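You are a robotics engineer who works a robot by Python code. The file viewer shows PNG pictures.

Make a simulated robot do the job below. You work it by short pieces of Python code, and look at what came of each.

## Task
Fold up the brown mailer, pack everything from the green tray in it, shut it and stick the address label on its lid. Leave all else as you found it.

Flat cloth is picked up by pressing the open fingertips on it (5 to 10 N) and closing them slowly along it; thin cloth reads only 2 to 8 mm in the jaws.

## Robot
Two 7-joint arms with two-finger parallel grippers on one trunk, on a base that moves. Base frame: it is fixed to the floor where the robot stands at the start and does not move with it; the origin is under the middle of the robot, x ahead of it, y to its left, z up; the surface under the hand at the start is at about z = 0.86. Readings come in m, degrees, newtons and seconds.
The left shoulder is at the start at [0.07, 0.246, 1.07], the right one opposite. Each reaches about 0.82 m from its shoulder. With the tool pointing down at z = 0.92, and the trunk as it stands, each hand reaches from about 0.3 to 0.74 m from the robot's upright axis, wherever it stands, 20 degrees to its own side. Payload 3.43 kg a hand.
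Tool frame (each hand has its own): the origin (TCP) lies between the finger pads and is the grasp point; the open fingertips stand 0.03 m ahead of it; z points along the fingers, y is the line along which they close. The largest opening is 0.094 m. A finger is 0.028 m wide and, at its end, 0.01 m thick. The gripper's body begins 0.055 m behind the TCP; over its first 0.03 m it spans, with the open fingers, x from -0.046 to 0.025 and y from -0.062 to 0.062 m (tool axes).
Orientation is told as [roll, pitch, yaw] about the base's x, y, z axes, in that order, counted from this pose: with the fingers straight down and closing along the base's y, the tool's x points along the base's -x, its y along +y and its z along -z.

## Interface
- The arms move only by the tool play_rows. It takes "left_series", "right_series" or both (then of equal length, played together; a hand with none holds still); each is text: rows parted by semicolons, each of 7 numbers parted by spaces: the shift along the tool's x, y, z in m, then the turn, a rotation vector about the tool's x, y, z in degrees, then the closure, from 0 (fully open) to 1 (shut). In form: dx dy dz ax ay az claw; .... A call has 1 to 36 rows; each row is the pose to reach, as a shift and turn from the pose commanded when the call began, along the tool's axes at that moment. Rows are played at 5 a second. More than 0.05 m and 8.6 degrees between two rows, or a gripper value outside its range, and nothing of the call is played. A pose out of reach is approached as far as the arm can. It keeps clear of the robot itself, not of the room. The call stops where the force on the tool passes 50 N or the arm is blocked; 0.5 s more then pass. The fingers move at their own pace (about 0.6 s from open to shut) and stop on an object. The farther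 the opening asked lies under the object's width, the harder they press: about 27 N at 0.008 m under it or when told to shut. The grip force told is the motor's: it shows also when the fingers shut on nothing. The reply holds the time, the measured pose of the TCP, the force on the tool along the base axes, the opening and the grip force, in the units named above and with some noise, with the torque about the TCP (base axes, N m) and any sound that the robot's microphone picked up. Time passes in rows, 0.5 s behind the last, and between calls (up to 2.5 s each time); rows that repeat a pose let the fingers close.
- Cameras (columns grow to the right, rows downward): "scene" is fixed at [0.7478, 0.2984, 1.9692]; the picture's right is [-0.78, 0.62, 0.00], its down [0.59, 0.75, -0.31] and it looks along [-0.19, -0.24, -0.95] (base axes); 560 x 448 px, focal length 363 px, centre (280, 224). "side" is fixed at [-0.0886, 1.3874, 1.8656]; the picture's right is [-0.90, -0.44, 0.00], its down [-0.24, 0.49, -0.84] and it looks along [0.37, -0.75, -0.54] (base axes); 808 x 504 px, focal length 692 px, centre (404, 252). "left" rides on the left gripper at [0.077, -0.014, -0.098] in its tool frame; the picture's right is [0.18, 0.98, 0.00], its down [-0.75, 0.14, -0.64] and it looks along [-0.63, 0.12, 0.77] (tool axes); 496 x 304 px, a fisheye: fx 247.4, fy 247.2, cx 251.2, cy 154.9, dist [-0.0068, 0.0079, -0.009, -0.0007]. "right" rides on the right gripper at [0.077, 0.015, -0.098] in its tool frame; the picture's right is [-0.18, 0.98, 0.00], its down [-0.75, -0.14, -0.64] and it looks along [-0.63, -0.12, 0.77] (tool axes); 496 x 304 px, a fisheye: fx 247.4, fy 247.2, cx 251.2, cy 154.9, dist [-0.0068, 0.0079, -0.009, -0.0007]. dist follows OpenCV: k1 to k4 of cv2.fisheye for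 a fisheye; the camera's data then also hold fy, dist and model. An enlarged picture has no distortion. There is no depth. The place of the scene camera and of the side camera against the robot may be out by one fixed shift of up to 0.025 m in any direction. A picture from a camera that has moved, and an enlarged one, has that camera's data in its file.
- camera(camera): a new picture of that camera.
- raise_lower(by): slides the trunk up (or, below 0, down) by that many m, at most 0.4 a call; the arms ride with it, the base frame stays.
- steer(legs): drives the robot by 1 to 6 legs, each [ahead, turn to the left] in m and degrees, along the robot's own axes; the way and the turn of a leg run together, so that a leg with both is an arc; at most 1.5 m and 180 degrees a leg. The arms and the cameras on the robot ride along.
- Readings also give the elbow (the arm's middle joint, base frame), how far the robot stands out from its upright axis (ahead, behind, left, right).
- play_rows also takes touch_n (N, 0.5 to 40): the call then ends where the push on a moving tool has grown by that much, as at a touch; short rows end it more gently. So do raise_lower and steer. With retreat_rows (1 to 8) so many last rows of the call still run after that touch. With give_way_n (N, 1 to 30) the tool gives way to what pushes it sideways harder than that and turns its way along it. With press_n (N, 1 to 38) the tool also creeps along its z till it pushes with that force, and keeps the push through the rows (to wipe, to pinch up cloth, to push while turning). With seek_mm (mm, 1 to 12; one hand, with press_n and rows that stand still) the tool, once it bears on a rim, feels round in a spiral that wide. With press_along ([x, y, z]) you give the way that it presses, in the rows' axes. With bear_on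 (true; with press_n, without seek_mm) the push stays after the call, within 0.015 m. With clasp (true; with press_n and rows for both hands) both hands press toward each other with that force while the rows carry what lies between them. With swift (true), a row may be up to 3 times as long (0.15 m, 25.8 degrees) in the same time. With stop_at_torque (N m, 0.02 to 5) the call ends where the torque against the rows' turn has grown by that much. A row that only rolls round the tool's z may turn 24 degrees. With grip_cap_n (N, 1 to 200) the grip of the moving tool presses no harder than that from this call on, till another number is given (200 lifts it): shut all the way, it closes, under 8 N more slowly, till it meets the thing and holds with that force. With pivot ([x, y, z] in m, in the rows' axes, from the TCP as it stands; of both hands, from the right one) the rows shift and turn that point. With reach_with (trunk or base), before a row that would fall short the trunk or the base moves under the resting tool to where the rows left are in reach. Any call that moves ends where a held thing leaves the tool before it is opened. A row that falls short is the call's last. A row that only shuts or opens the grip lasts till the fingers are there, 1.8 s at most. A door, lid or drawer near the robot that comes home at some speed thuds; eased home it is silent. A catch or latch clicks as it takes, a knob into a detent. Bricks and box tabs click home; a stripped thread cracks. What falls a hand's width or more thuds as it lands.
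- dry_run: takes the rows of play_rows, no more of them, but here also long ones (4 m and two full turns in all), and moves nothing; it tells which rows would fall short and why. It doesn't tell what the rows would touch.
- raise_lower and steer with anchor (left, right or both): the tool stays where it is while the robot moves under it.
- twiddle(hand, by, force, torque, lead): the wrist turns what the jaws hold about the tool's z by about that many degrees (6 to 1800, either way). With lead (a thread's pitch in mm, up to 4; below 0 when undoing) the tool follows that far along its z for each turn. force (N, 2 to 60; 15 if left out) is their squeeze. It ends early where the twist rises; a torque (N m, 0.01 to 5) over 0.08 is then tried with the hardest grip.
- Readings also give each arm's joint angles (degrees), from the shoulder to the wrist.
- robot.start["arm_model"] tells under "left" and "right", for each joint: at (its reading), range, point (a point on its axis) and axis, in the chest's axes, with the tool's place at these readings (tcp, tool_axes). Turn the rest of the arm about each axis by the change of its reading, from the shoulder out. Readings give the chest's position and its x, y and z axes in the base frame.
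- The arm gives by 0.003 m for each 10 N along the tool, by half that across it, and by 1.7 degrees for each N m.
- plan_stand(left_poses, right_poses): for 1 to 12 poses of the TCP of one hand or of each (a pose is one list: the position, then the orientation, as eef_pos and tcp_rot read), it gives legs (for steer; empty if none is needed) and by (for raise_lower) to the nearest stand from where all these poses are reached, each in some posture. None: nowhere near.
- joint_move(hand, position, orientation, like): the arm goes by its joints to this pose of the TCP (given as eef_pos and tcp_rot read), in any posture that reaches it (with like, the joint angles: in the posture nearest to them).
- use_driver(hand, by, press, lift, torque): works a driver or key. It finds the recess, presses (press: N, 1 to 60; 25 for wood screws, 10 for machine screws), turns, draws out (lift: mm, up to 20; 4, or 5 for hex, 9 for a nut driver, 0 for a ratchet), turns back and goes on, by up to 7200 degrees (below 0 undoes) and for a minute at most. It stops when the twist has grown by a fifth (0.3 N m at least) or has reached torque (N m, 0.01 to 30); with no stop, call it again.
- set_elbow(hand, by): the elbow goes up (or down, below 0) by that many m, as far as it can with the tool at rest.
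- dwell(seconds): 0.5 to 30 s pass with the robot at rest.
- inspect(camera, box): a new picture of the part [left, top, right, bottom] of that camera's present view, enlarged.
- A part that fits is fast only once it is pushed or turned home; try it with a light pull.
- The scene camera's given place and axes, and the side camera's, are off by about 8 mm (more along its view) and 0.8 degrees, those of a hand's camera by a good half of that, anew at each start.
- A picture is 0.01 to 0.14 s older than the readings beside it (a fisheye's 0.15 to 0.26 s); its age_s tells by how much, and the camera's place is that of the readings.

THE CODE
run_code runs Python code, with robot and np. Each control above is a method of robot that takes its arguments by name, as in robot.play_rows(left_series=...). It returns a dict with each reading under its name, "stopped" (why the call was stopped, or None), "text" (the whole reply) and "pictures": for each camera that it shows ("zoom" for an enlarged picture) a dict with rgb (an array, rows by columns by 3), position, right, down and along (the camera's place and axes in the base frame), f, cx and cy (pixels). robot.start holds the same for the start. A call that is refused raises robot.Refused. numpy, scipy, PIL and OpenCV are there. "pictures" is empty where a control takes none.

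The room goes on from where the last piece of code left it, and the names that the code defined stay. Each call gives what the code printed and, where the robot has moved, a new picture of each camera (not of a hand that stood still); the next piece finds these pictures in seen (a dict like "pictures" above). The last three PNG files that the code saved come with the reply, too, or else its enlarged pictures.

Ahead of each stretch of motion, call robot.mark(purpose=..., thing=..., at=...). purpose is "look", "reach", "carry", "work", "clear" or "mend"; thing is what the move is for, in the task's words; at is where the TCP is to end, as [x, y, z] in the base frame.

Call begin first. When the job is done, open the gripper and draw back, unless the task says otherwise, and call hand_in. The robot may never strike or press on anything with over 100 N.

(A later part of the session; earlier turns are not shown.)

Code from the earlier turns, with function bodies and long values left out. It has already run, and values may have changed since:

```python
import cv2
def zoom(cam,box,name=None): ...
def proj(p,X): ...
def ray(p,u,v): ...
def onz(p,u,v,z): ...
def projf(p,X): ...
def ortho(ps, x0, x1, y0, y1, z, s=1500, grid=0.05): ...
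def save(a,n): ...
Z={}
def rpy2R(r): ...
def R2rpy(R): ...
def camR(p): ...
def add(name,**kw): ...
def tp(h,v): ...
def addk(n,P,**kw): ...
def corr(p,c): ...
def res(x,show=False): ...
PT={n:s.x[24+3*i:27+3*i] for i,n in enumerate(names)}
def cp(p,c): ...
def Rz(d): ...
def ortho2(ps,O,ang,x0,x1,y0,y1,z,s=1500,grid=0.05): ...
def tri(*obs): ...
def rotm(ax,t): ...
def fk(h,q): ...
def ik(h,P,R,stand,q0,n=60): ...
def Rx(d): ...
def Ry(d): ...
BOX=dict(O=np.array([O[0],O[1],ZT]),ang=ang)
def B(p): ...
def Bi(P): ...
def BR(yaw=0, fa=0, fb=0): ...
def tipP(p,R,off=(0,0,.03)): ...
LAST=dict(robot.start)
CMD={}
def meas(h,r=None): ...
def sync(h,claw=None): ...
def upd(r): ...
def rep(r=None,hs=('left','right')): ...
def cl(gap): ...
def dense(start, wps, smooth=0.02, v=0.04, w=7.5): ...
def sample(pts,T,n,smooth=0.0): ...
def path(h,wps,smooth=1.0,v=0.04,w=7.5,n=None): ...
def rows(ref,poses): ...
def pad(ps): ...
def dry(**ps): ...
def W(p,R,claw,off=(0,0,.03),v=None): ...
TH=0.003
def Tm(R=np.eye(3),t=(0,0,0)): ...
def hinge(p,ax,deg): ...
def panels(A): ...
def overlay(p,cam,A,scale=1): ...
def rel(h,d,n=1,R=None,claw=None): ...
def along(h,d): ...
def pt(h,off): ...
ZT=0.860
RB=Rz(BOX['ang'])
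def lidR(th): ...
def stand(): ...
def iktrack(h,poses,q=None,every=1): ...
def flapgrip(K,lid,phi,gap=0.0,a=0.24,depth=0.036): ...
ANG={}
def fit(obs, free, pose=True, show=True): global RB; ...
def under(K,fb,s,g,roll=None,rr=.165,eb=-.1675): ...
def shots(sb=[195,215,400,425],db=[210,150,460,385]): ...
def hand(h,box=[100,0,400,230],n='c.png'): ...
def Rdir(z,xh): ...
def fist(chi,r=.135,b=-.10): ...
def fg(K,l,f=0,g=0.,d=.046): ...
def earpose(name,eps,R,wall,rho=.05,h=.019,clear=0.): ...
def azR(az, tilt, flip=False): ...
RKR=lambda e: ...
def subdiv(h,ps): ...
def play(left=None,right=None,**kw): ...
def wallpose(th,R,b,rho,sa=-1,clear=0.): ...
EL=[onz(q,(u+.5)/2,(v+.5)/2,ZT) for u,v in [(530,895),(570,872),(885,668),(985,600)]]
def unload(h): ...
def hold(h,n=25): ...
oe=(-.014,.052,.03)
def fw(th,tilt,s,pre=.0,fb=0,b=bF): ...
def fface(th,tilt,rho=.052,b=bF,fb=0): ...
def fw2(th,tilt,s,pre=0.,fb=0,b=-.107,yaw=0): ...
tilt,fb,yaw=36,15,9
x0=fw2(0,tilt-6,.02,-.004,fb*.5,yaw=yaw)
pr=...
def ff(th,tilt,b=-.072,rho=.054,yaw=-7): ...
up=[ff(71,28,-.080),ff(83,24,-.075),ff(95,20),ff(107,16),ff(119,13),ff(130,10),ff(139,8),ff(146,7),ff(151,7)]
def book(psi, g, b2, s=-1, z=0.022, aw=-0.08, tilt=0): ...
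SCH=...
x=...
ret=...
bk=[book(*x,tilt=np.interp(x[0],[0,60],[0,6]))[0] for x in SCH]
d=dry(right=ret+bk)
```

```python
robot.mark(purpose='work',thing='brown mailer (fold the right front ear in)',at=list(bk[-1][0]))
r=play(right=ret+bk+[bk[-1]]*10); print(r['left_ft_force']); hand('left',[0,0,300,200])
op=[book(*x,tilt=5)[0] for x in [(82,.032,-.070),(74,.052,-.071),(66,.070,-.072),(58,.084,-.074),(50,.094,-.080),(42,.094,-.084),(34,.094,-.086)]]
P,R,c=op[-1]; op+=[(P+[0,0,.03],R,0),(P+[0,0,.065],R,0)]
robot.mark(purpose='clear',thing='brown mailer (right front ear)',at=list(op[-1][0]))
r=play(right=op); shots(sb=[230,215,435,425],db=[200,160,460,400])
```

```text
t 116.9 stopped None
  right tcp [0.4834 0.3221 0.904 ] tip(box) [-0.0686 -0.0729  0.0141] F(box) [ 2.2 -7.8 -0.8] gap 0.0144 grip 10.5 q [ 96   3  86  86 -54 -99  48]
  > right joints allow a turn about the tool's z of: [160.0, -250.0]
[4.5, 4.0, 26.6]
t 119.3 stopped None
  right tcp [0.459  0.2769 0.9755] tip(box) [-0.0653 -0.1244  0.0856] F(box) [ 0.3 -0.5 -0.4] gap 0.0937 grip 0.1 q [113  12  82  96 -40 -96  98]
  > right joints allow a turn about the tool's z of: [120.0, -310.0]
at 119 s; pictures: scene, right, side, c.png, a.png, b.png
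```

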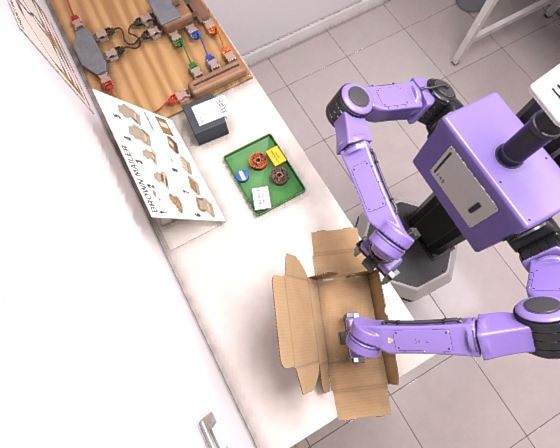

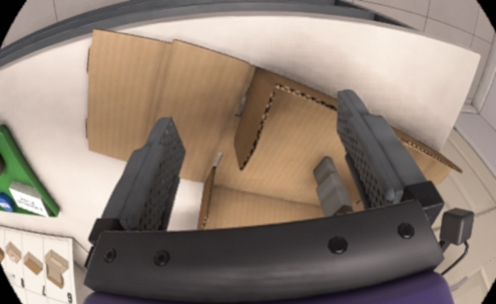

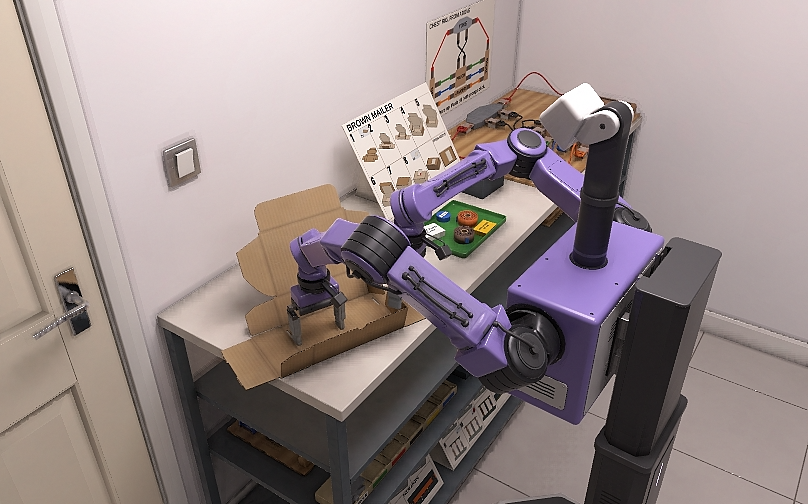

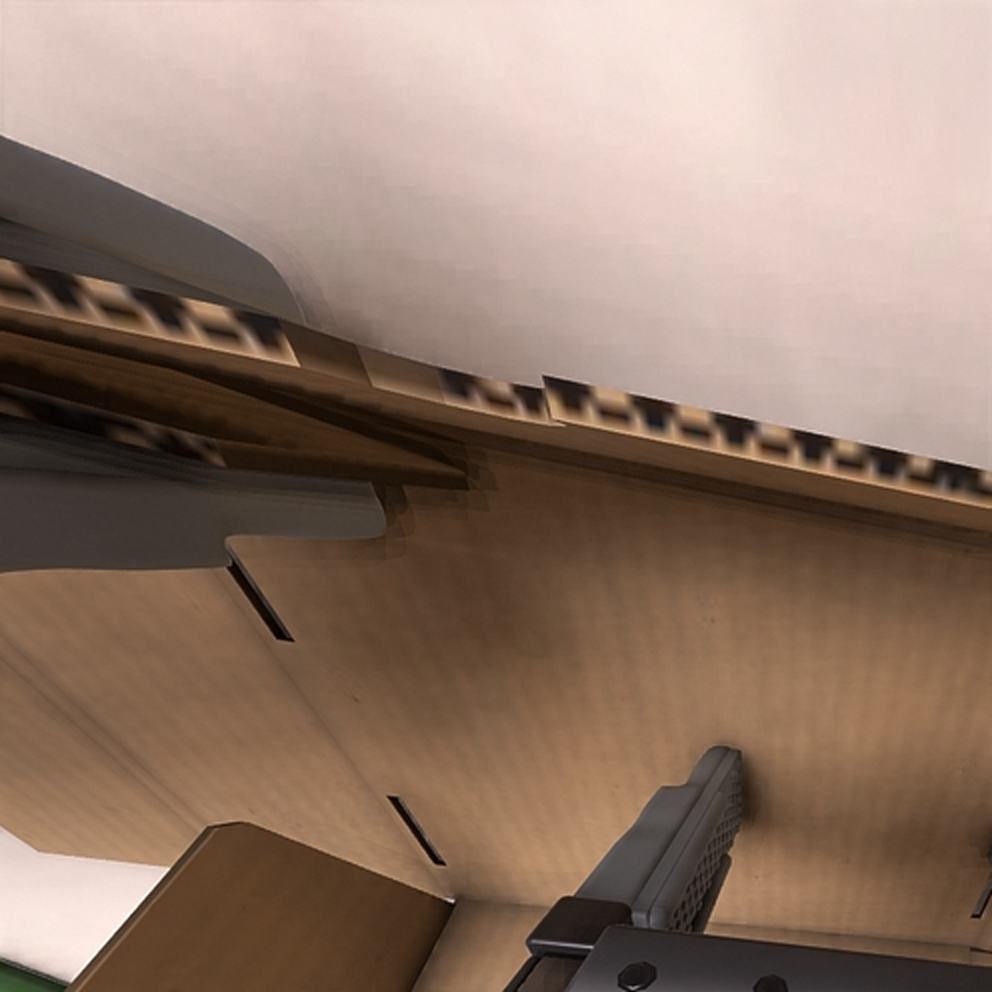

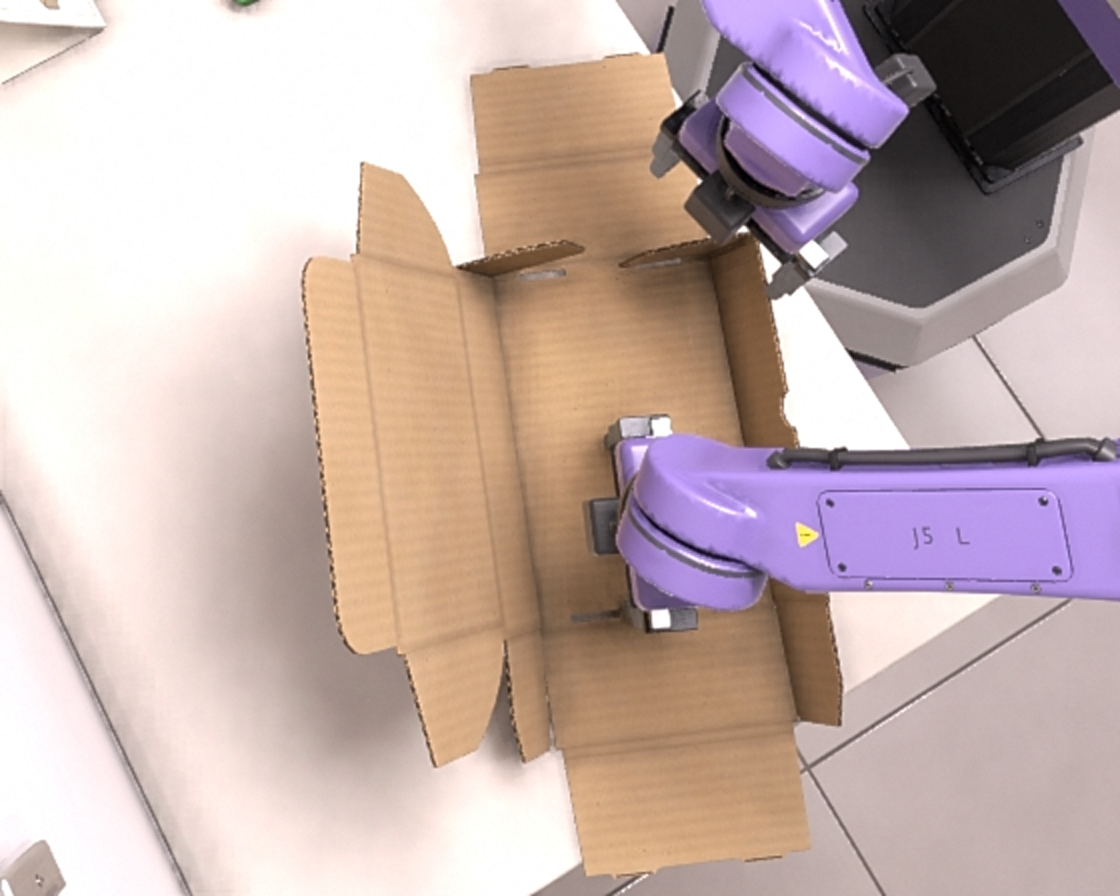

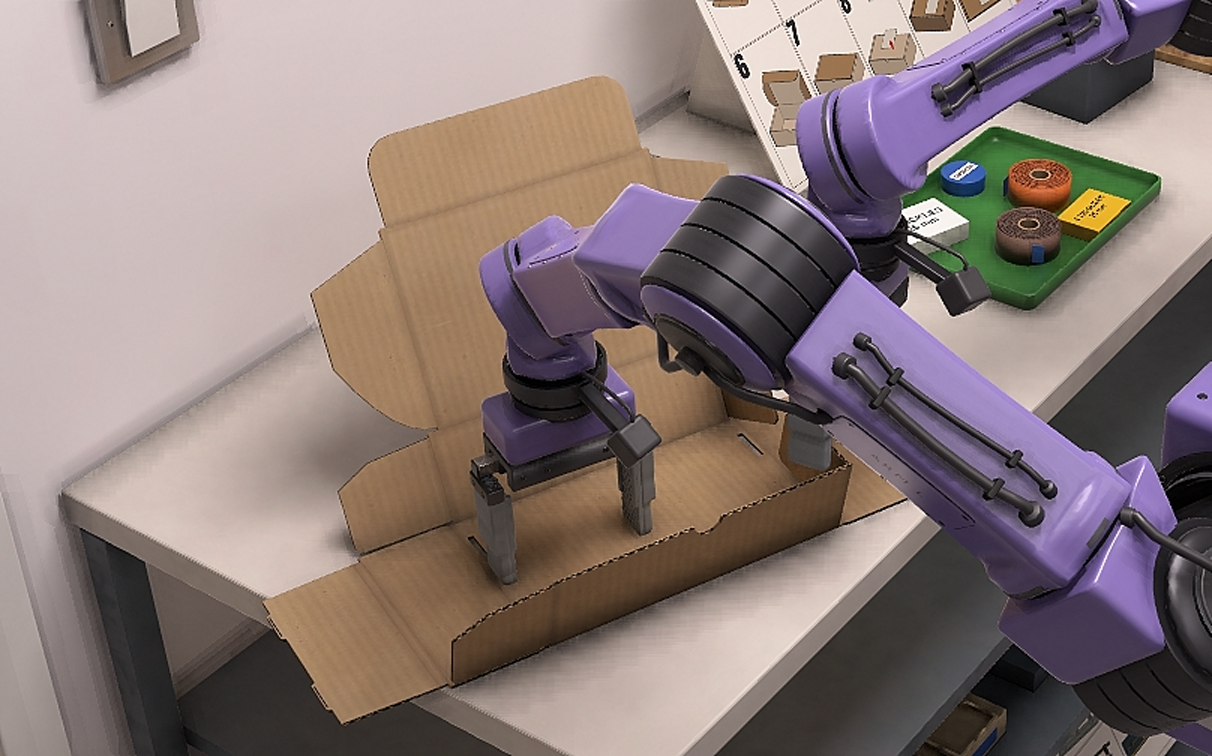

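```python
ANG.update(F=83,eFR=97,eFL=-4)
Z['r']=zoom('right',[70,0,400,230]); save(cv2.resize(Z['r']['rgb'],None,fx=2,fy=2,interpolation=cv2.INTER_CUBIC),'c.png')
fit([(Z['a'],'scene',2,[('IR',-.071,-.262,663,53),('IR',.071,-.262,471,75),('IL',.071,.262,586,876),('IL',-.071,.262,810,849),('eFL',-.128,.188,840,724),('base',.078,.117,546,631),
 ('lid',.296,.108,397,655),('lid',.296,-.108,351,255),('dL',.269,.168,436,767),('dR',.269,-.168,363,163),('eKL',.128,.188,526,762),('eKR',.080,-.188,584,249),('K',.146,.115,505,642),('F',-.146,-.116,750,235),('eFR',-.080,-.188,620,266)]),
 (Z['b'],'side',1.5,[('IL',.071,.262,264,601),('IL',-.071,.262,342,723),('lid',.296,.108,379,230),('lid',.296,-.108,648,149),('dL',.269,.168,311,293),('eFL',-.128,.188,452,638),('eKL',.128,.188,338,492),('F',-.146,-.116,850,463),('F',-.077,-.116,842,524)])],['K','lid','dR','dL','eKL','eKR','F','eFR','eFL'])
q=cp(Z['a'],'scene'); EF=[onz(q,(u+.5)/2,(v+.5)/2,ZT) for u,v in [(617,1),(655,54),(838,338),(912,450)]]; print([Bi(e).round(4) for e in EF]); print([Bi(e).round(4) for e in EL]); print(pt('left',(0,0,.03)))
save(overlay(Z['r'],'right',ANG,2),'c.png')
```

```text
O [0.5845 0.3479 0.86  ] ang -31.14 {'K': np.float64(64.1), 'lid': np.float64(-0.8), 'dR': np.float64(1.6), 'dL': np.float64(2.0), 'eKL': np.float64(-3.0), 'eKR': np.float64(84.7), 'T': 0, 'F': np.float64(76.9), 'eFR': np.float64(95.1), 'eFL': np.float64(-1.6)}
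res mm [1.3 0.7 0.7 1.4 1.4 4.3 0.6 0.2 1.2 1.8 0.  2.4 2.8 4.5 1.9 1.1 0.7 0.8 1.3 1.1 1.9 0.5 1.3 2.8]
[array([-0.0438, -0.3053, -0.    ]), array([-0.0644, -0.2618, -0.    ]), array([-0.1535, -0.0458, -0.    ]), array([-0.1871,  0.033 , -0.    ])]
[array([ 0.1074,  0.2697, -0.    ]), array([ 0.0807,  0.2597, -0.    ]), array([-0.1396,  0.1647, -0.    ]), array([-0.2131,  0.1313, -0.    ])]
[0.004  0.0555 0.0031]
at 119 s; pictures: c.png
```

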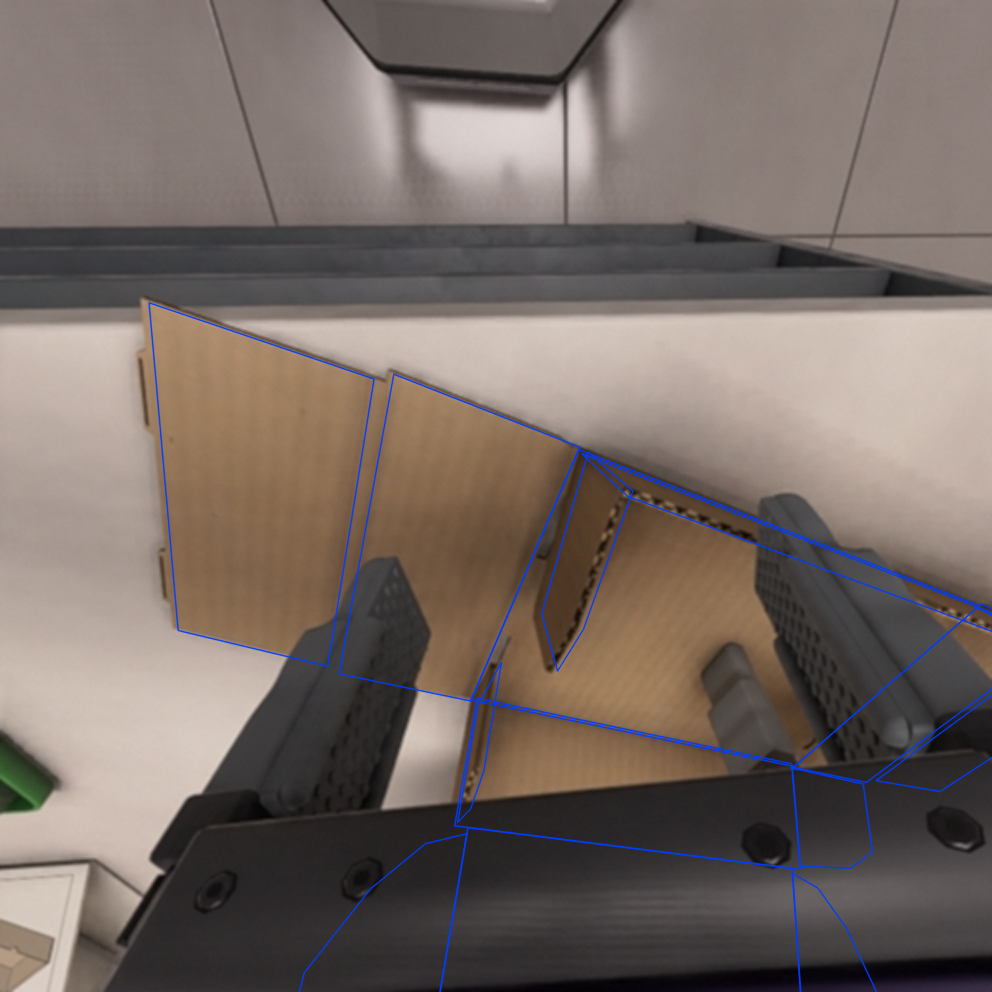

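```python
from matplotlib.path import Path as MP
def boxpts(lo,hi,d=.005):
    g=[np.linspace(l,h,max(2,int(np.ceil((h-l)/d))+1)) for l,h in zip(lo,hi)]
    P=np.stack(np.meshgrid(*g,indexing='ij'),-1).reshape(-1,3)
    return P[(np.isclose(P,lo)|np.isclose(P,hi)).any(1)]
def cyl(r,z0,z1):
    t=np.linspace(0,2*np.pi,40,endpoint=False); return np.array([[r*np.cos(a),r*np.sin(a),z] for a in t for z in np.arange(z0,z1+1e-6,.008)])
def handparts(h,g):
    s=-1 if h=='left' else 1
    return {'tip+':boxpts((-.014,g/2,.005),(.014,g/2+.01,.03),.004),'tip-':boxpts((-.014,-g/2-.01,.005),(.014,-g/2,.03),.004),
     'fin+':boxpts((-.014,g/2,-.055),(.014,g/2+.016,.004)),'fin-':boxpts((-.014,-g/2-.016,-.055),(.014,-g/2,.004)),
     'body':np.r_[boxpts((-.025,-.06,-.075),(.025,.06,-.055),.007),boxpts((-.028,-.052,-.11),(.028,.052,-.075),.007),boxpts((-.048,-.016,-.10),(-.025,.016,-.055),.007)],
     'wrist':np.r_[cyl(.04,-.15,-.11),cyl(.058,-.24,-.15)],
     'cam':np.r_[boxpts((.068,s*.015-.016,-.123),(.102,s*.015+.016,-.089),.007),np.linspace((.04,s*.008,-.135),(.08,s*.015,-.11),8)]}
def polydist(P,M,pts):
    Mi=np.linalg.inv(M); L=P@Mi[:3,:3].T+Mi[:3,3]; V=(pts@Mi[:3,:3].T+Mi[:3,3])[:,:2]
    d=np.full(len(P),1e9)
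    for i in range(len(V)):
        a,b=V[i],V[(i+1)%len(V)]; t=np.clip((L[:,:2]-a)@(b-a)/((b-a)@(b-a)),0,1); d=np.minimum(d,np.linalg.norm(L[:,:2]-a-t[:,None]*(b-a),axis=1))
    d[MP(V).contains_points(L[:,:2])]=0
    return np.hypot(d,np.maximum(np.abs(L[:,2]-TH/2)-TH/2,0))
def clear(h,pose,A,lim=.008,skip=()):
    P,R,c=pose; out=[]; Pn=panels(A)
    for n,pts in handparts(h,.094*(1-c)).items():
        X=(P+pts@R.T-BOX['O'])@RB
        if X[:,2].min()<lim: out.append('%s/table %.0f'%(n,1000*X[:,2].min()))
        for k,(M,pp) in Pn.items():
            if k in skip: continue
            d=polydist(X,M,pp).min()
            if d<lim: out.append('%s/%s %.0f'%(n,k,1000*d))
    return ', '.join(out)
def handgap(pl,pr):
    from scipy.spatial import cKDTree
    X=[np.concatenate([p[0]+v@p[1].T for v in handparts(h,.094*(1-p[2])).values()]) for h,p in (('left',pl),('right',pr))]
    return cKDTree(X[0]).query(X[1])[0].min()
sync('right')
RP=BR(90,0,0)
pinch=lambda g,z=.012,a=-.079:W((a,-.058,z),BR(90),cl(g))
pr=path('right',[W((-.088,-.066,.088),BR(86),cl(.055)),pinch(.05,.05,-.085)+(.03,),pinch(.04,.014,-.082)+(.025,)],smooth=.7)+[pinch(.015,.012,-.080),pinch(0,.012,-.078),pinch(0,.012,-.078)]
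for x in pr: print(clear('right',x,ANG),'| hands %.3f'%handgap(CMD['left'],x))
tc=PT['tc'][:2]; tn=np.array([.9895,-.144]); tl=np.array([.144,.9895])
Onew=np.r_[tc+.125*tn-.228*tl,ZT]; angnew=-9.0; print(Onew)
```

```text
Traceback (most recent call last):
  File "code63", line 1, in <module>
    from matplotlib.path import Path as MP
ModuleNotFoundError: No module named 'matplotlib'
at 119 s; pictures: none, as the robot has not moved
```

```python
def boxpts(lo,hi,d=.005):
    g=[np.linspace(l,h,max(2,int(np.ceil((h-l)/d))+1)) for l,h in zip(lo,hi)]
    P=np.stack(np.meshgrid(*g,indexing='ij'),-1).reshape(-1,3)
    return P[(np.isclose(P,lo)|np.isclose(P,hi)).any(1)]
def cyl(r,z0,z1):
    t=np.linspace(0,2*np.pi,40,endpoint=False); return np.array([[r*np.cos(a),r*np.sin(a),z] for a in t for z in np.arange(z0,z1+1e-6,.008)])
def handparts(h,g):
    s=-1 if h=='left' else 1
    return {'tip+':boxpts((-.014,g/2,.005),(.014,g/2+.01,.03),.004),'tip-':boxpts((-.014,-g/2-.01,.005),(.014,-g/2,.03),.004),
     'fin+':boxpts((-.014,g/2,-.055),(.014,g/2+.016,.004)),'fin-':boxpts((-.014,-g/2-.016,-.055),(.014,-g/2,.004)),
     'body':np.r_[boxpts((-.025,-.06,-.075),(.025,.06,-.055),.007),boxpts((-.028,-.052,-.11),(.028,.052,-.075),.007),boxpts((-.048,-.016,-.10),(-.025,.016,-.055),.007)],
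     'wrist':np.r_[cyl(.04,-.15,-.11),cyl(.058,-.24,-.15)],
     'cam':np.r_[boxpts((.068,s*.015-.016,-.123),(.102,s*.015+.016,-.089),.007),np.linspace((.04,s*.008,-.135),(.08,s*.015,-.11),8)]}
def polydist(P,M,pts):
    Mi=np.linalg.inv(M); L=P@Mi[:3,:3].T+Mi[:3,3]; V=(pts@Mi[:3,:3].T+Mi[:3,3])[:,:2]
    d=np.full(len(P),1e9); ins=np.zeros(len(P),bool)
    for i in range(len(V)):
        a,b=V[i],V[(i+1)%len(V)]; t=np.clip((L[:,:2]-a)@(b-a)/((b-a)@(b-a)),0,1); d=np.minimum(d,np.linalg.norm(L[:,:2]-a-t[:,None]*(b-a),axis=1))
        ins^=((a[1]>L[:,1])!=(b[1]>L[:,1]))&(L[:,0]<a[0]+(L[:,1]-a[1])*(b[0]-a[0])/(b[1]-a[1]+1e-12))
    d[ins]=0
    return np.hypot(d,np.maximum(np.abs(L[:,2]-TH/2)-TH/2,0))
def clear(h,pose,A,lim=.008,skip=()):
    P,R,c=pose[:3]; out=[]; Pn=panels(A)
    for n,pts in handparts(h,.094*(1-c)).items():
        X=(P+pts@R.T-BOX['O'])@RB
        if X[:,2].min()<lim: out.append('%s/table %.0f'%(n,1000*X[:,2].min()))
        for k,(M,pp) in Pn.items():
            if k in skip: continue
            d=polydist(X,M,pp).min()
            if d<lim: out.append('%s/%s %.0f'%(n,k,1000*d))
    return ', '.join(out)
def handgap(pl,pr):
    from scipy.spatial import cKDTree
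    X=[np.concatenate([p[0]+v@p[1].T for v in handparts(h,.094*(1-p[2])).values()]) for h,p in (('left',pl),('right',pr))]
    return cKDTree(X[0]).query(X[1])[0].min()
sync('right')
pinch=lambda g,z=.012,a=-.079:W((a,-.062,z),BR(90),cl(g))
pr=path('right',[W((-.088,-.072,.090),BR(86),cl(.055)),pinch(.05,.05,-.085)+(.03,),pinch(.04,.014,-.082)+(.025,)],smooth=.7)+[pinch(.015,.012,-.080),pinch(0,.012,-.078),pinch(0,.012,-.078)]
for x in pr: print(clear('right',x,ANG),'| hands %.3f'%handgap(CMD['left'],x))
tc=PT['tc'][:2]; tn=np.array([.9895,-.144]); tl=np.array([.144,.9895])
Onew=np.r_[tc+.125*tn-.228*tl,ZT]; angnew=-9.0; print(Onew); d=dry(right=pr)
```

```text
| hands 0.083
 | hands 0.076
 | hands 0.068
 | hands 0.061
 | hands 0.054
 | hands 0.047
 | hands 0.041
 | hands 0.035
 | hands 0.030
fin+/F 8 | hands 0.029
tip+/F 1, tip-/F 5, fin+/F 0 | hands 0.028
tip+/F 0, tip-/F 0, fin+/F 0, fin-/F 6 | hands 0.027
tip+/F 0, tip-/F 0, fin+/F 0, fin-/F 6 | hands 0.027
[0.546  0.3306 0.86  ]
dry n 13 every row is in reach
at 119 s; pictures: scene, side
```

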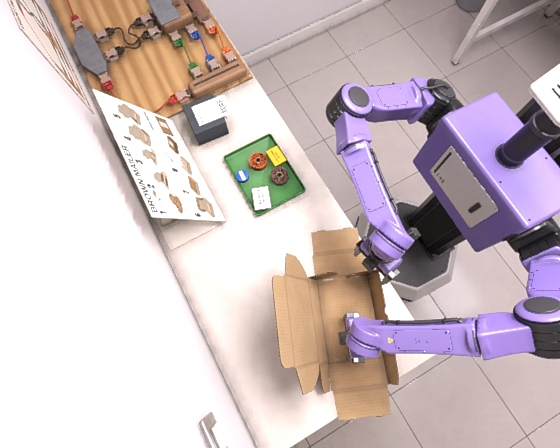

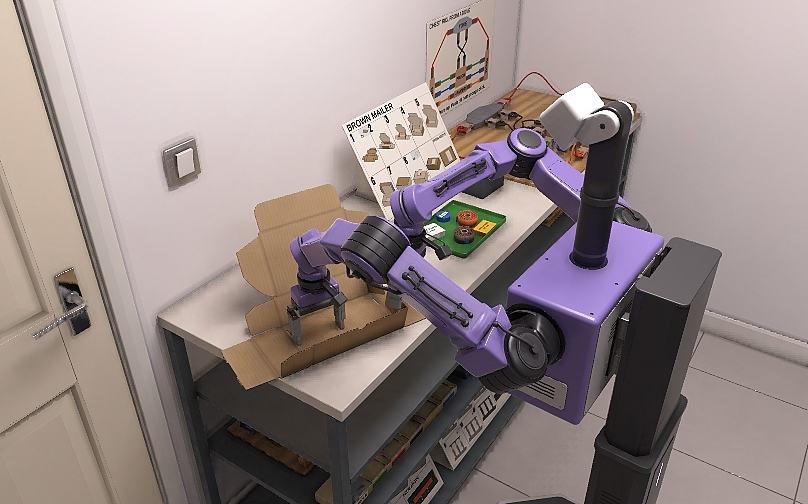

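```python
pinch=lambda g,z=.014,a=-.079:W((a,-.062,z),BR(90,2),cl(g))
pr=path('right',[W((-.088,-.072,.090),BR(84),cl(.055)),pinch(.04,.014,-.083)+(.03,)],smooth=.9,w=8.3)+[pinch(.015,.014,-.080),pinch(0,.014,-.0775),pinch(0,.014,-.0775)]
unload('left'); P,R,c=CMD['left']
pl=path('left',[(P+[0,0,.095],R,0),W((-.05,.17,.13),BR(15),0)],n=len(pr))
robot.mark(purpose='reach',thing='brown mailer (front wall)',at=list(pr[-1][0]))
r=play(left=pl,right=pr); sync('left')
# turn the box with the right hand
O0=BOX['O'].copy(); a0=BOX['ang']; P,R,c=CMD['right']; ps=[]
for k in np.array([.05,.17,.33,.5,.67,.83,.95,1]):
    Q=Rz((angnew-a0)*k); ps.append((O0+(Onew-O0)*k+Q@(P-O0),Q@R,c))
BOX['O']=Onew.copy(); BOX['ang']=angnew; RB=Rz(angnew); ANG['F']=88
x=book(0,.090,-.074,s=1,z=.09,aw=-.095)[0]
pl=path('left',[x],n=8)
robot.mark(purpose='carry',thing='brown mailer (turn it square)',at=list(ps[-1][0]))
print([round(handgap(a,b),3) for a,b in zip(pl,ps)],len(pl)); d=dry(left=pl,right=ps)
if 'every row' in d['text'] and LAST['right_finger_gap']>.001:
    r=play(left=pl,right=ps); r=hold('right',15); shots(sb=[240,215,445,425],db=[200,160,460,400])
```

```text
t 122.8 stopped None
  left tcp [0.6316 0.5199 1.0147] tip(box) [-0.0489  0.1716  0.1247] F(box) [0.2 0.9 0.5] gap 0.0941 grip 0.1 q [150  27  14  84  -7 -86  29]
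  right tcp [0.4861 0.3396 0.9039] tip(box) [-0.079  -0.058   0.0139] F(box) [-3.4  0.6  9.6] gap 0.0073 grip 27.1 q [  96   -4   87   78  -51 -107   47]
  > left joints allow a turn about the tool's z of: [270.0, -180.0]
  > right joints allow a turn about the tool's z of: [150.0, -240.0]
[np.float64(0.098), np.float64(0.088), np.float64(0.082), np.float64(0.078), np.float64(0.075), np.float64(0.074), np.float64(0.07), np.float64(0.063)] 8
dry n 8 every row is in reach
t 124.9 stopped None
  left tcp [0.4573 0.4654 0.9819] tip(box) [-0.1087  0.1193  0.0919] F(box) [ 0.   1.2 -0.1] gap 0.0901 grip 0.0 q [170  46  20 128 -27 -82  67]
  right tcp [0.4594 0.2853 0.9053] tip(box) [-0.0773 -0.0583  0.0153] F(box) [-1.7  2.   8.7] gap 0.0073 grip 26.6 q [  94    9   90   95  -53 -110   30]
  > left joints allow a turn about the tool's z of: [270.0, -100.0]
  > right joints allow a turn about the tool's z of: [190.0, -230.0]
t 125.8 stopped None
  right tcp [0.4592 0.2854 0.9053] tip(box) [-0.0774 -0.0581  0.0153] F(box) [-0.8  2.2 19.6] gap 0.0073 grip 26.9 q [  94    9   90   95  -53 -110   30]
  > right joints allow a turn about the tool's z of: [190.0, -230.0]
at 126 s; pictures: scene, right, left, side, a.png, b.png
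```

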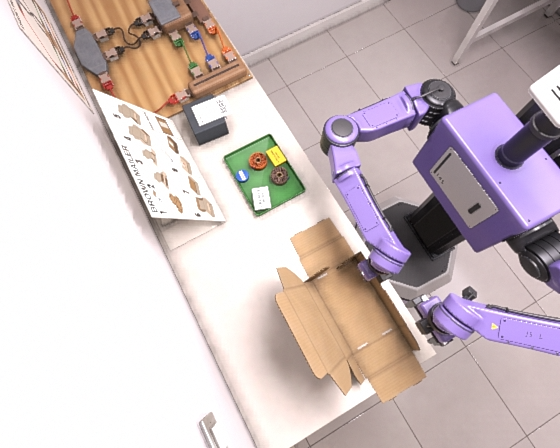

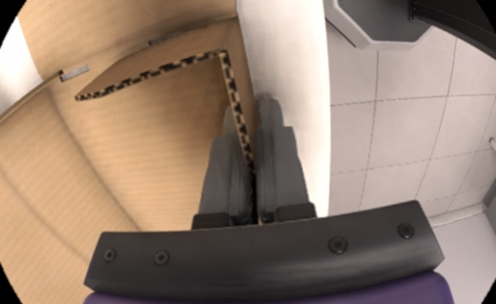

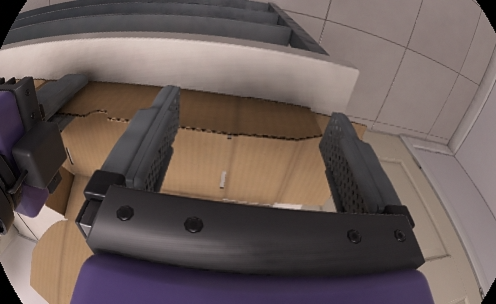

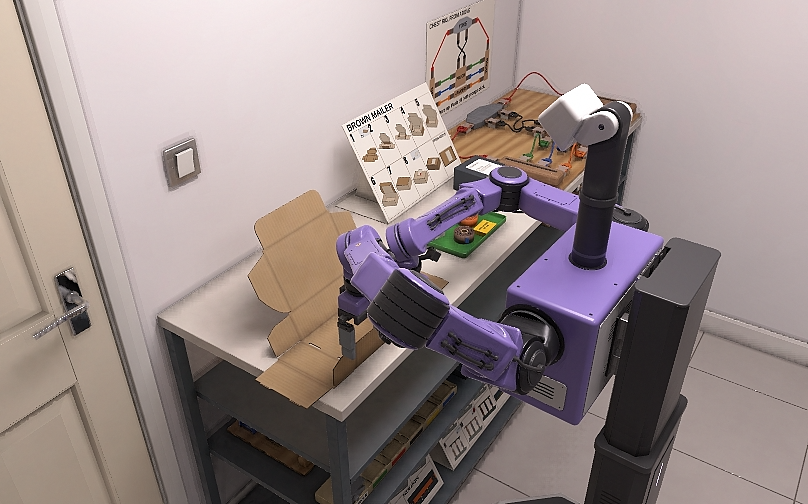

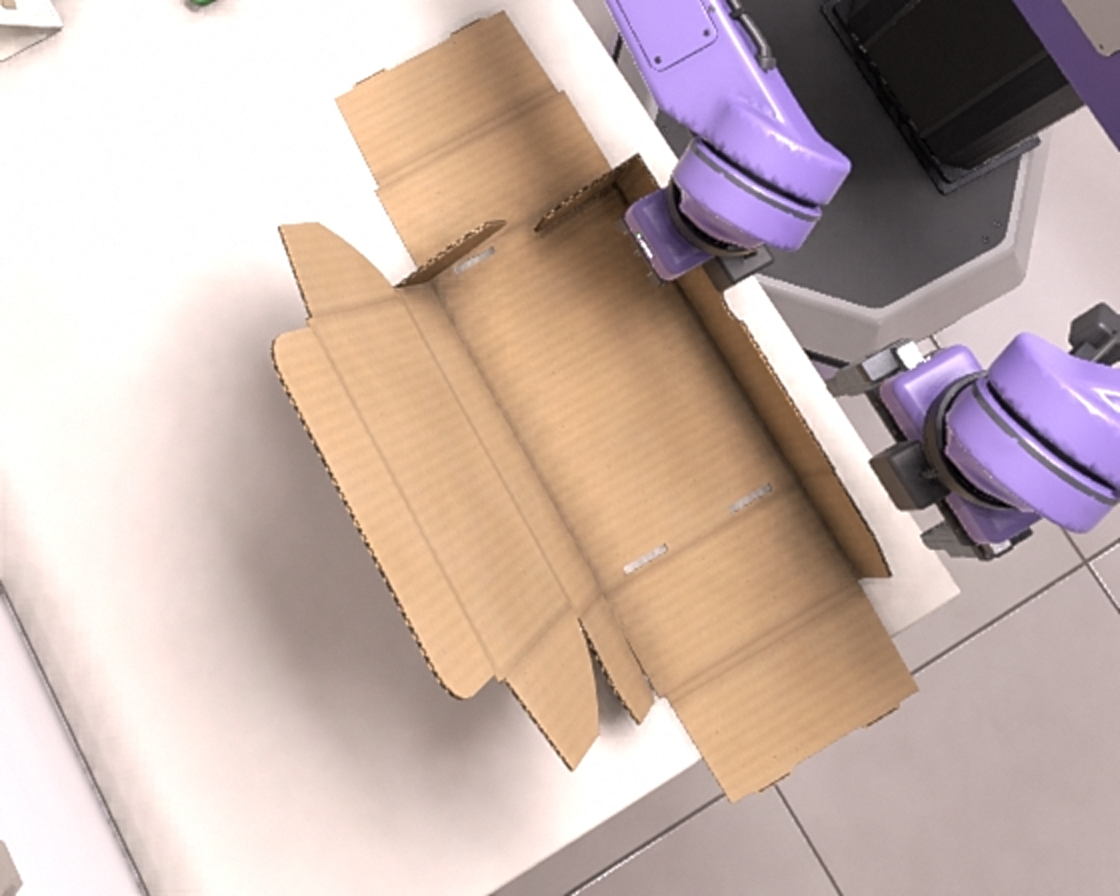

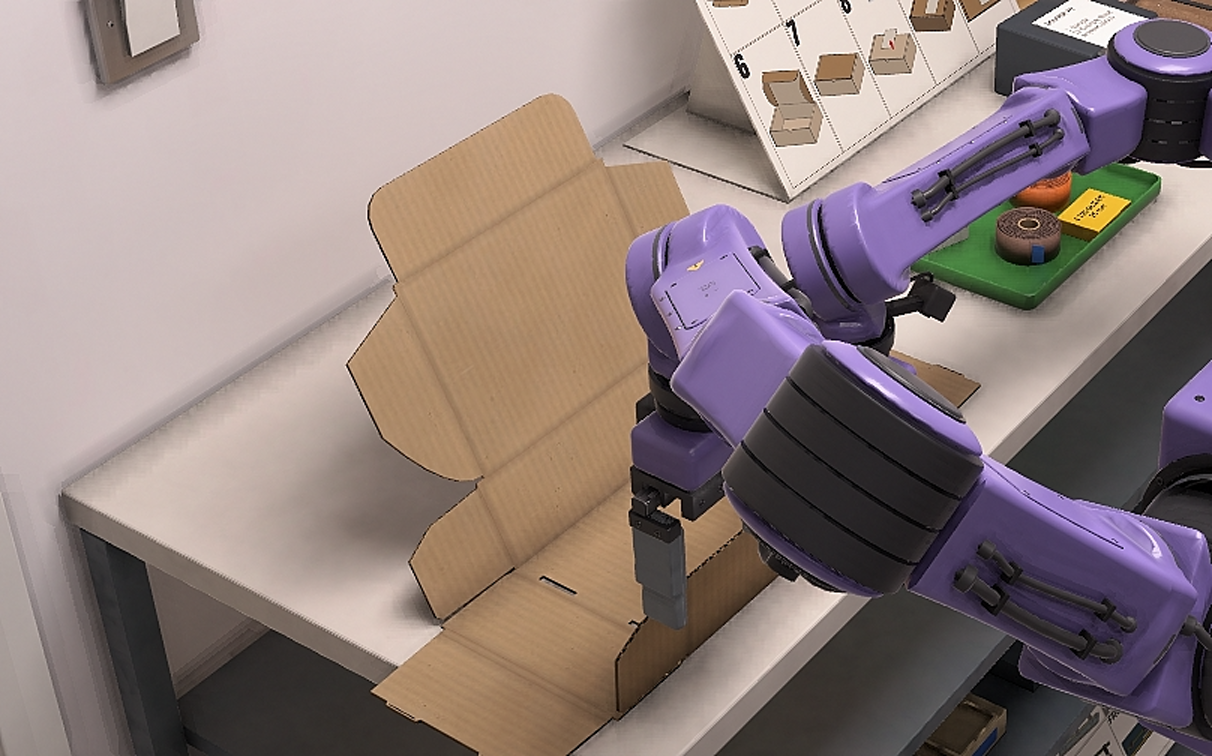

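```python
fit([(Z['a'],'scene',2,[('IR',-.071,-.262,504,12),('IR',.071,-.262,336,98),('IL',.071,.262,732,802),('IL',-.071,.262,918,689),('eFL',-.128,.188,890,575),('SL',.078,.189,657,699),('SR',.078,-.189,376,189),
 ('lid',.296,.108,499,679),('lid',.296,-.108,307,321),('dL',.269,.168,572,770),('dR',.269,-.168,279,227),('eKL',.128,.188,640,723),('eKR',.080,-.188,504,224),('K',.146,.115,581,621),('F',-.146,-.116,639,155),('eFR',-.080,-.188,535,231)]),
 (Z['b'],'side',1.5,[('IL',.071,.262,371,690),('IR',.071,-.262,981,384),('lid',.296,.108,393,288),('lid',.296,-.108,600,157),('dL',.269,.168,346,365),('dR',.269,-.168,669,163),('eFL',-.128,.188,616,660),('eKL',.128,.188,409,562),('SL',.078,.189,439,625)][:1]+[('lid',.296,.108,393,288),('lid',.296,-.108,600,157),('dL',.269,.168,346,365),('dR',.269,-.168,669,163),('eFL',-.128,.188,616,660),('eKL',.128,.188,409,562),('SL',.078,.189,439,625)])],['K','lid','dR','dL','eKL','eKR','F','eFR','eFL'])
print([Bi(e).round(3) for e in EL+EF], pt('right',(0,0,.03)))
SCHL=SCH[:-1]+[(88,.0135,-.069)]
bkL=[book(*x,s=1,z=.024,aw=-.0805)[0] for x in SCHL]
for x,s_ in zip(bkL,SCHL): print(s_[0],clear('left',x,dict(ANG,eFL=book(*s_)[1][0]),.004),'| hands %.3f'%handgap(x,CMD['right']))
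sync('left'); dn=path('left',[book(0,.090,-.074,s=1,z=.05,aw=-.090)[0],book(0,.090,-.074,s=1,z=.024,aw=-.084)[0]])
iktrack('left',dn+bkL,every=4); d=dry(left=dn+bkL)
```

```text
O [0.5477 0.3292 0.86  ] ang -9.49 {'K': np.float64(65.5), 'lid': np.float64(-2.5), 'dR': np.float64(1.0), 'dL': np.float64(0.9), 'eKL': np.float64(-3.6), 'eKR': np.float64(85.9), 'T': 0, 'F': np.float64(87.0), 'eFR': np.float64(95.1), 'eFL': np.float64(-1.0)}
res mm [2.3 1.4 1.1 0.5 1.5 1.9 1.1 1.8 1.  1.7 1.8 0.5 4.2 3.6 2.  0.1 0.9 0.9 0.8 1.1 4.4 1.1 0.4 1.1]
[array([ 0.233,  0.236, -0.   ]), array([ 0.204,  0.236, -0.   ]), array([-0.036,  0.229, -0.   ]), array([-0.116,  0.225, -0.   ]), array([-0.12 , -0.243, -0.   ]), array([-0.123, -0.195, -0.   ]), array([-0.126,  0.039, -0.   ]), array([-0.128,  0.124, -0.   ])] [-0.0788 -0.0577  0.0153]
0 tip+/eFL 0, tip-/F 0, fin+/eFL 0, fin-/F 0 | hands 0.061
8 tip+/eFL 0, tip-/F 0, fin+/eFL 0, fin-/F 0 | hands 0.061
16 tip+/eFL 0, tip-/F 0, fin+/eFL 0, fin-/F 0 | hands 0.059
24 tip+/eFL 0, tip-/F 0, fin+/eFL 0, fin-/F 0 | hands 0.056
32 tip+/eFL 0, tip-/F 0, fin+/eFL 0, fin-/F 0 | hands 0.052
40 tip+/eFL 0, tip-/F 0, fin+/eFL 0, fin-/F 0 | hands 0.047
48 tip+/eFL 0, tip-/F 0, fin+/eFL 0, fin-/F 0 | hands 0.041
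56 tip+/eFL 0, tip-/F 0, fin+/eFL 0, fin-/F 0 | hands 0.034
64 tip+/eFL 0, tip-/F 0, fin+/eFL 1, fin-/F 0 | hands 0.027
72 tip+/eFL 0, tip-/F 0, fin+/eFL 1, fin-/F 0 | hands 0.021
80 tip+/eFL 0, tip-/F 0, fin+/eFL 1, fin-/F 0 | hands 0.015
86 tip+/eFL 0, tip-/F 0, fin+/eFL 1, fin-/F 0 | hands 0.013
88 tip+/eFL 0, tip-/F 0, fin+/eFL 1, fin-/F 0 | hands 0.013
0 [164  45  20 128 -33 -76  66] err 0.0000 elbow [-0.34  0.32  0.41] wrist [-0.11  0.12  0.28]
4 [153  46  25 124 -40 -74  52] err 0.0000 elbow [-0.31  0.32  0.39] wrist [-0.08  0.12  0.24]
8 [144  47  35 120 -42 -78  25] err 0.0000 elbow [-0.28  0.32  0.37] wrist [-0.06  0.1   0.24]
12 [137  47  43 120 -43 -82   0] err 0.0000 elbow [-0.27  0.32  0.35] wrist [-0.07  0.07  0.24]
14 [137  48  45 121 -44 -83  -6] err 0.0001 elbow [-0.27  0.32  0.35] wrist [-0.07  0.07  0.24]
dry n 15 every row is in reach
at 126 s; pictures: scene, side
```

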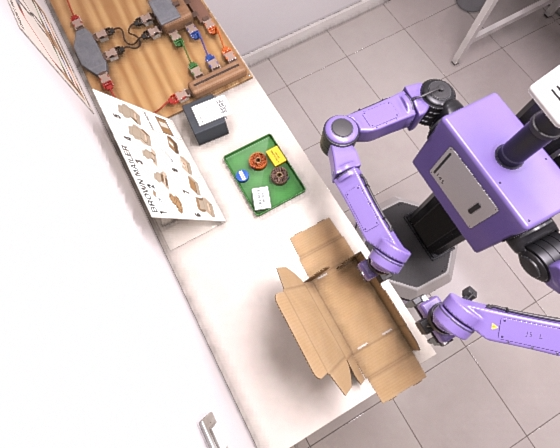

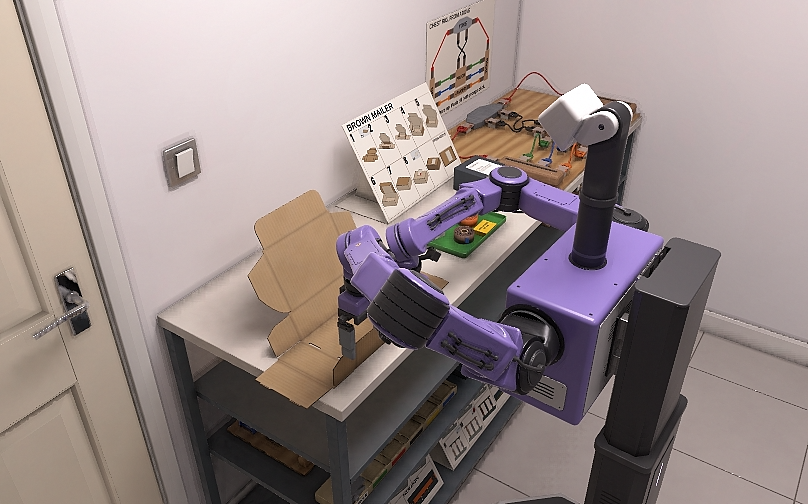

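```python
SCHL=SCH[:-1]+[(88,.0145,-.069)]
bkL=[book(*x,s=1,z=.027,aw=-.0815,tilt=np.interp(x[0],[0,75],[0,8]))[0] for x in SCHL]
dn=path('left',[book(0,.090,-.074,s=1,z=.05,aw=-.090)[0],book(0,.090,-.074,s=1,z=.027,aw=-.085)[0]],v=.03)
op=[book(*x,s=1,z=.027,aw=-.0815,tilt=7)[0] for x in [(82,.034,-.070),(75,.054,-.071),(68,.072,-.072),(61,.086,-.075),(54,.094,-.082),(47,.094,-.087)]]
P,R,c=op[-1]; op+=[(P+RB@[-.003,.004,.03],R,0),(P+RB@[-.003,.008,.065],R,0)]
print(min(handgap(x,CMD['right']) for x in bkL))
robot.mark(purpose='work',thing='brown mailer (fold the left front ear in)',at=list(bkL[-1][0]))
r=play(left=dn+bkL+[bkL[-1]]*10); print(r['right_ft_force'])
robot.mark(purpose='clear',thing='brown mailer (left front ear)',at=list(op[-1][0]))
r=play(left=op); shots(sb=[240,215,445,425],db=[200,160,460,420])
# back ear plan
RKL=lambda e:azR(-np.interp(e,[0,70,168],[100,88,35]),np.interp(e,[0,90,168],[42,40,30]))
for e in np.linspace(0,168,8):
    x=earpose('eKL',e,RKL(e),65,h=np.interp(e,[0,60],[.027,.019])); print(round(e),Bi(x[0]+x[1]@[0,0,.03]).round(3),clear('left',x,dict(ANG,eKL=e,eFL=95),.012),'| hands %.3f'%handgap(x,CMD['right']))
```

```text
0.03813564149379585
t 131.1 stopped None
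  left tcp [0.4864 0.4133 0.9136] tip(box) [-0.0742  0.0687  0.0239] F(box) [1.1 0.1 0.9] gap 0.0148 grip 2.0 q [135  56  46 122 -44 -80 -12]
  > left joints allow a turn about the tool's z of: [170.0, -270.0]
[-0.8, -3.0, 13.8]
t 133.8 stopped None
  left tcp [0.5103 0.4697 0.9747] tip(box) [-0.0602  0.1289  0.0849] F(box) [ 0.7  0.1 -0.2] gap 0.0936 grip 0.0 q [151  59  36 116 -32 -91  22]
  > left joints allow a turn about the tool's z of: [210.0, -230.0]
0 [0.103 0.166 0.019] tip+/table 10, tip+/eKL 4, tip-/table 10, tip-/eKL 0, fin+/eKL 3, fin-/eKL 0 | hands 0.233
24 [0.083 0.168 0.025] tip+/eKL 8, tip-/eKL 0, fin+/eKL 9, fin-/eKL 0 | hands 0.225
48 [0.063 0.162 0.031] tip+/eKL 6, tip-/eKL 0, fin-/eKL 4 | hands 0.209
72 [0.046 0.146 0.037] tip+/eKL 3, tip-/eKL 0 | hands 0.186
96 [0.038 0.123 0.041] tip+/eKL 2, tip-/eKL 0 | hands 0.154
120 [0.04  0.099 0.04 ] tip+/eKL 0, tip-/eKL 0 | hands 0.114
144 [0.05  0.081 0.035] tip+/eKL 0, tip-/eKL 1 | hands 0.089
168 [0.065 0.068 0.028] tip+/K 9, tip+/eKL 0, tip-/eKL 3 | hands 0.073
at 134 s; pictures: scene, left, side, a.png, b.png
```

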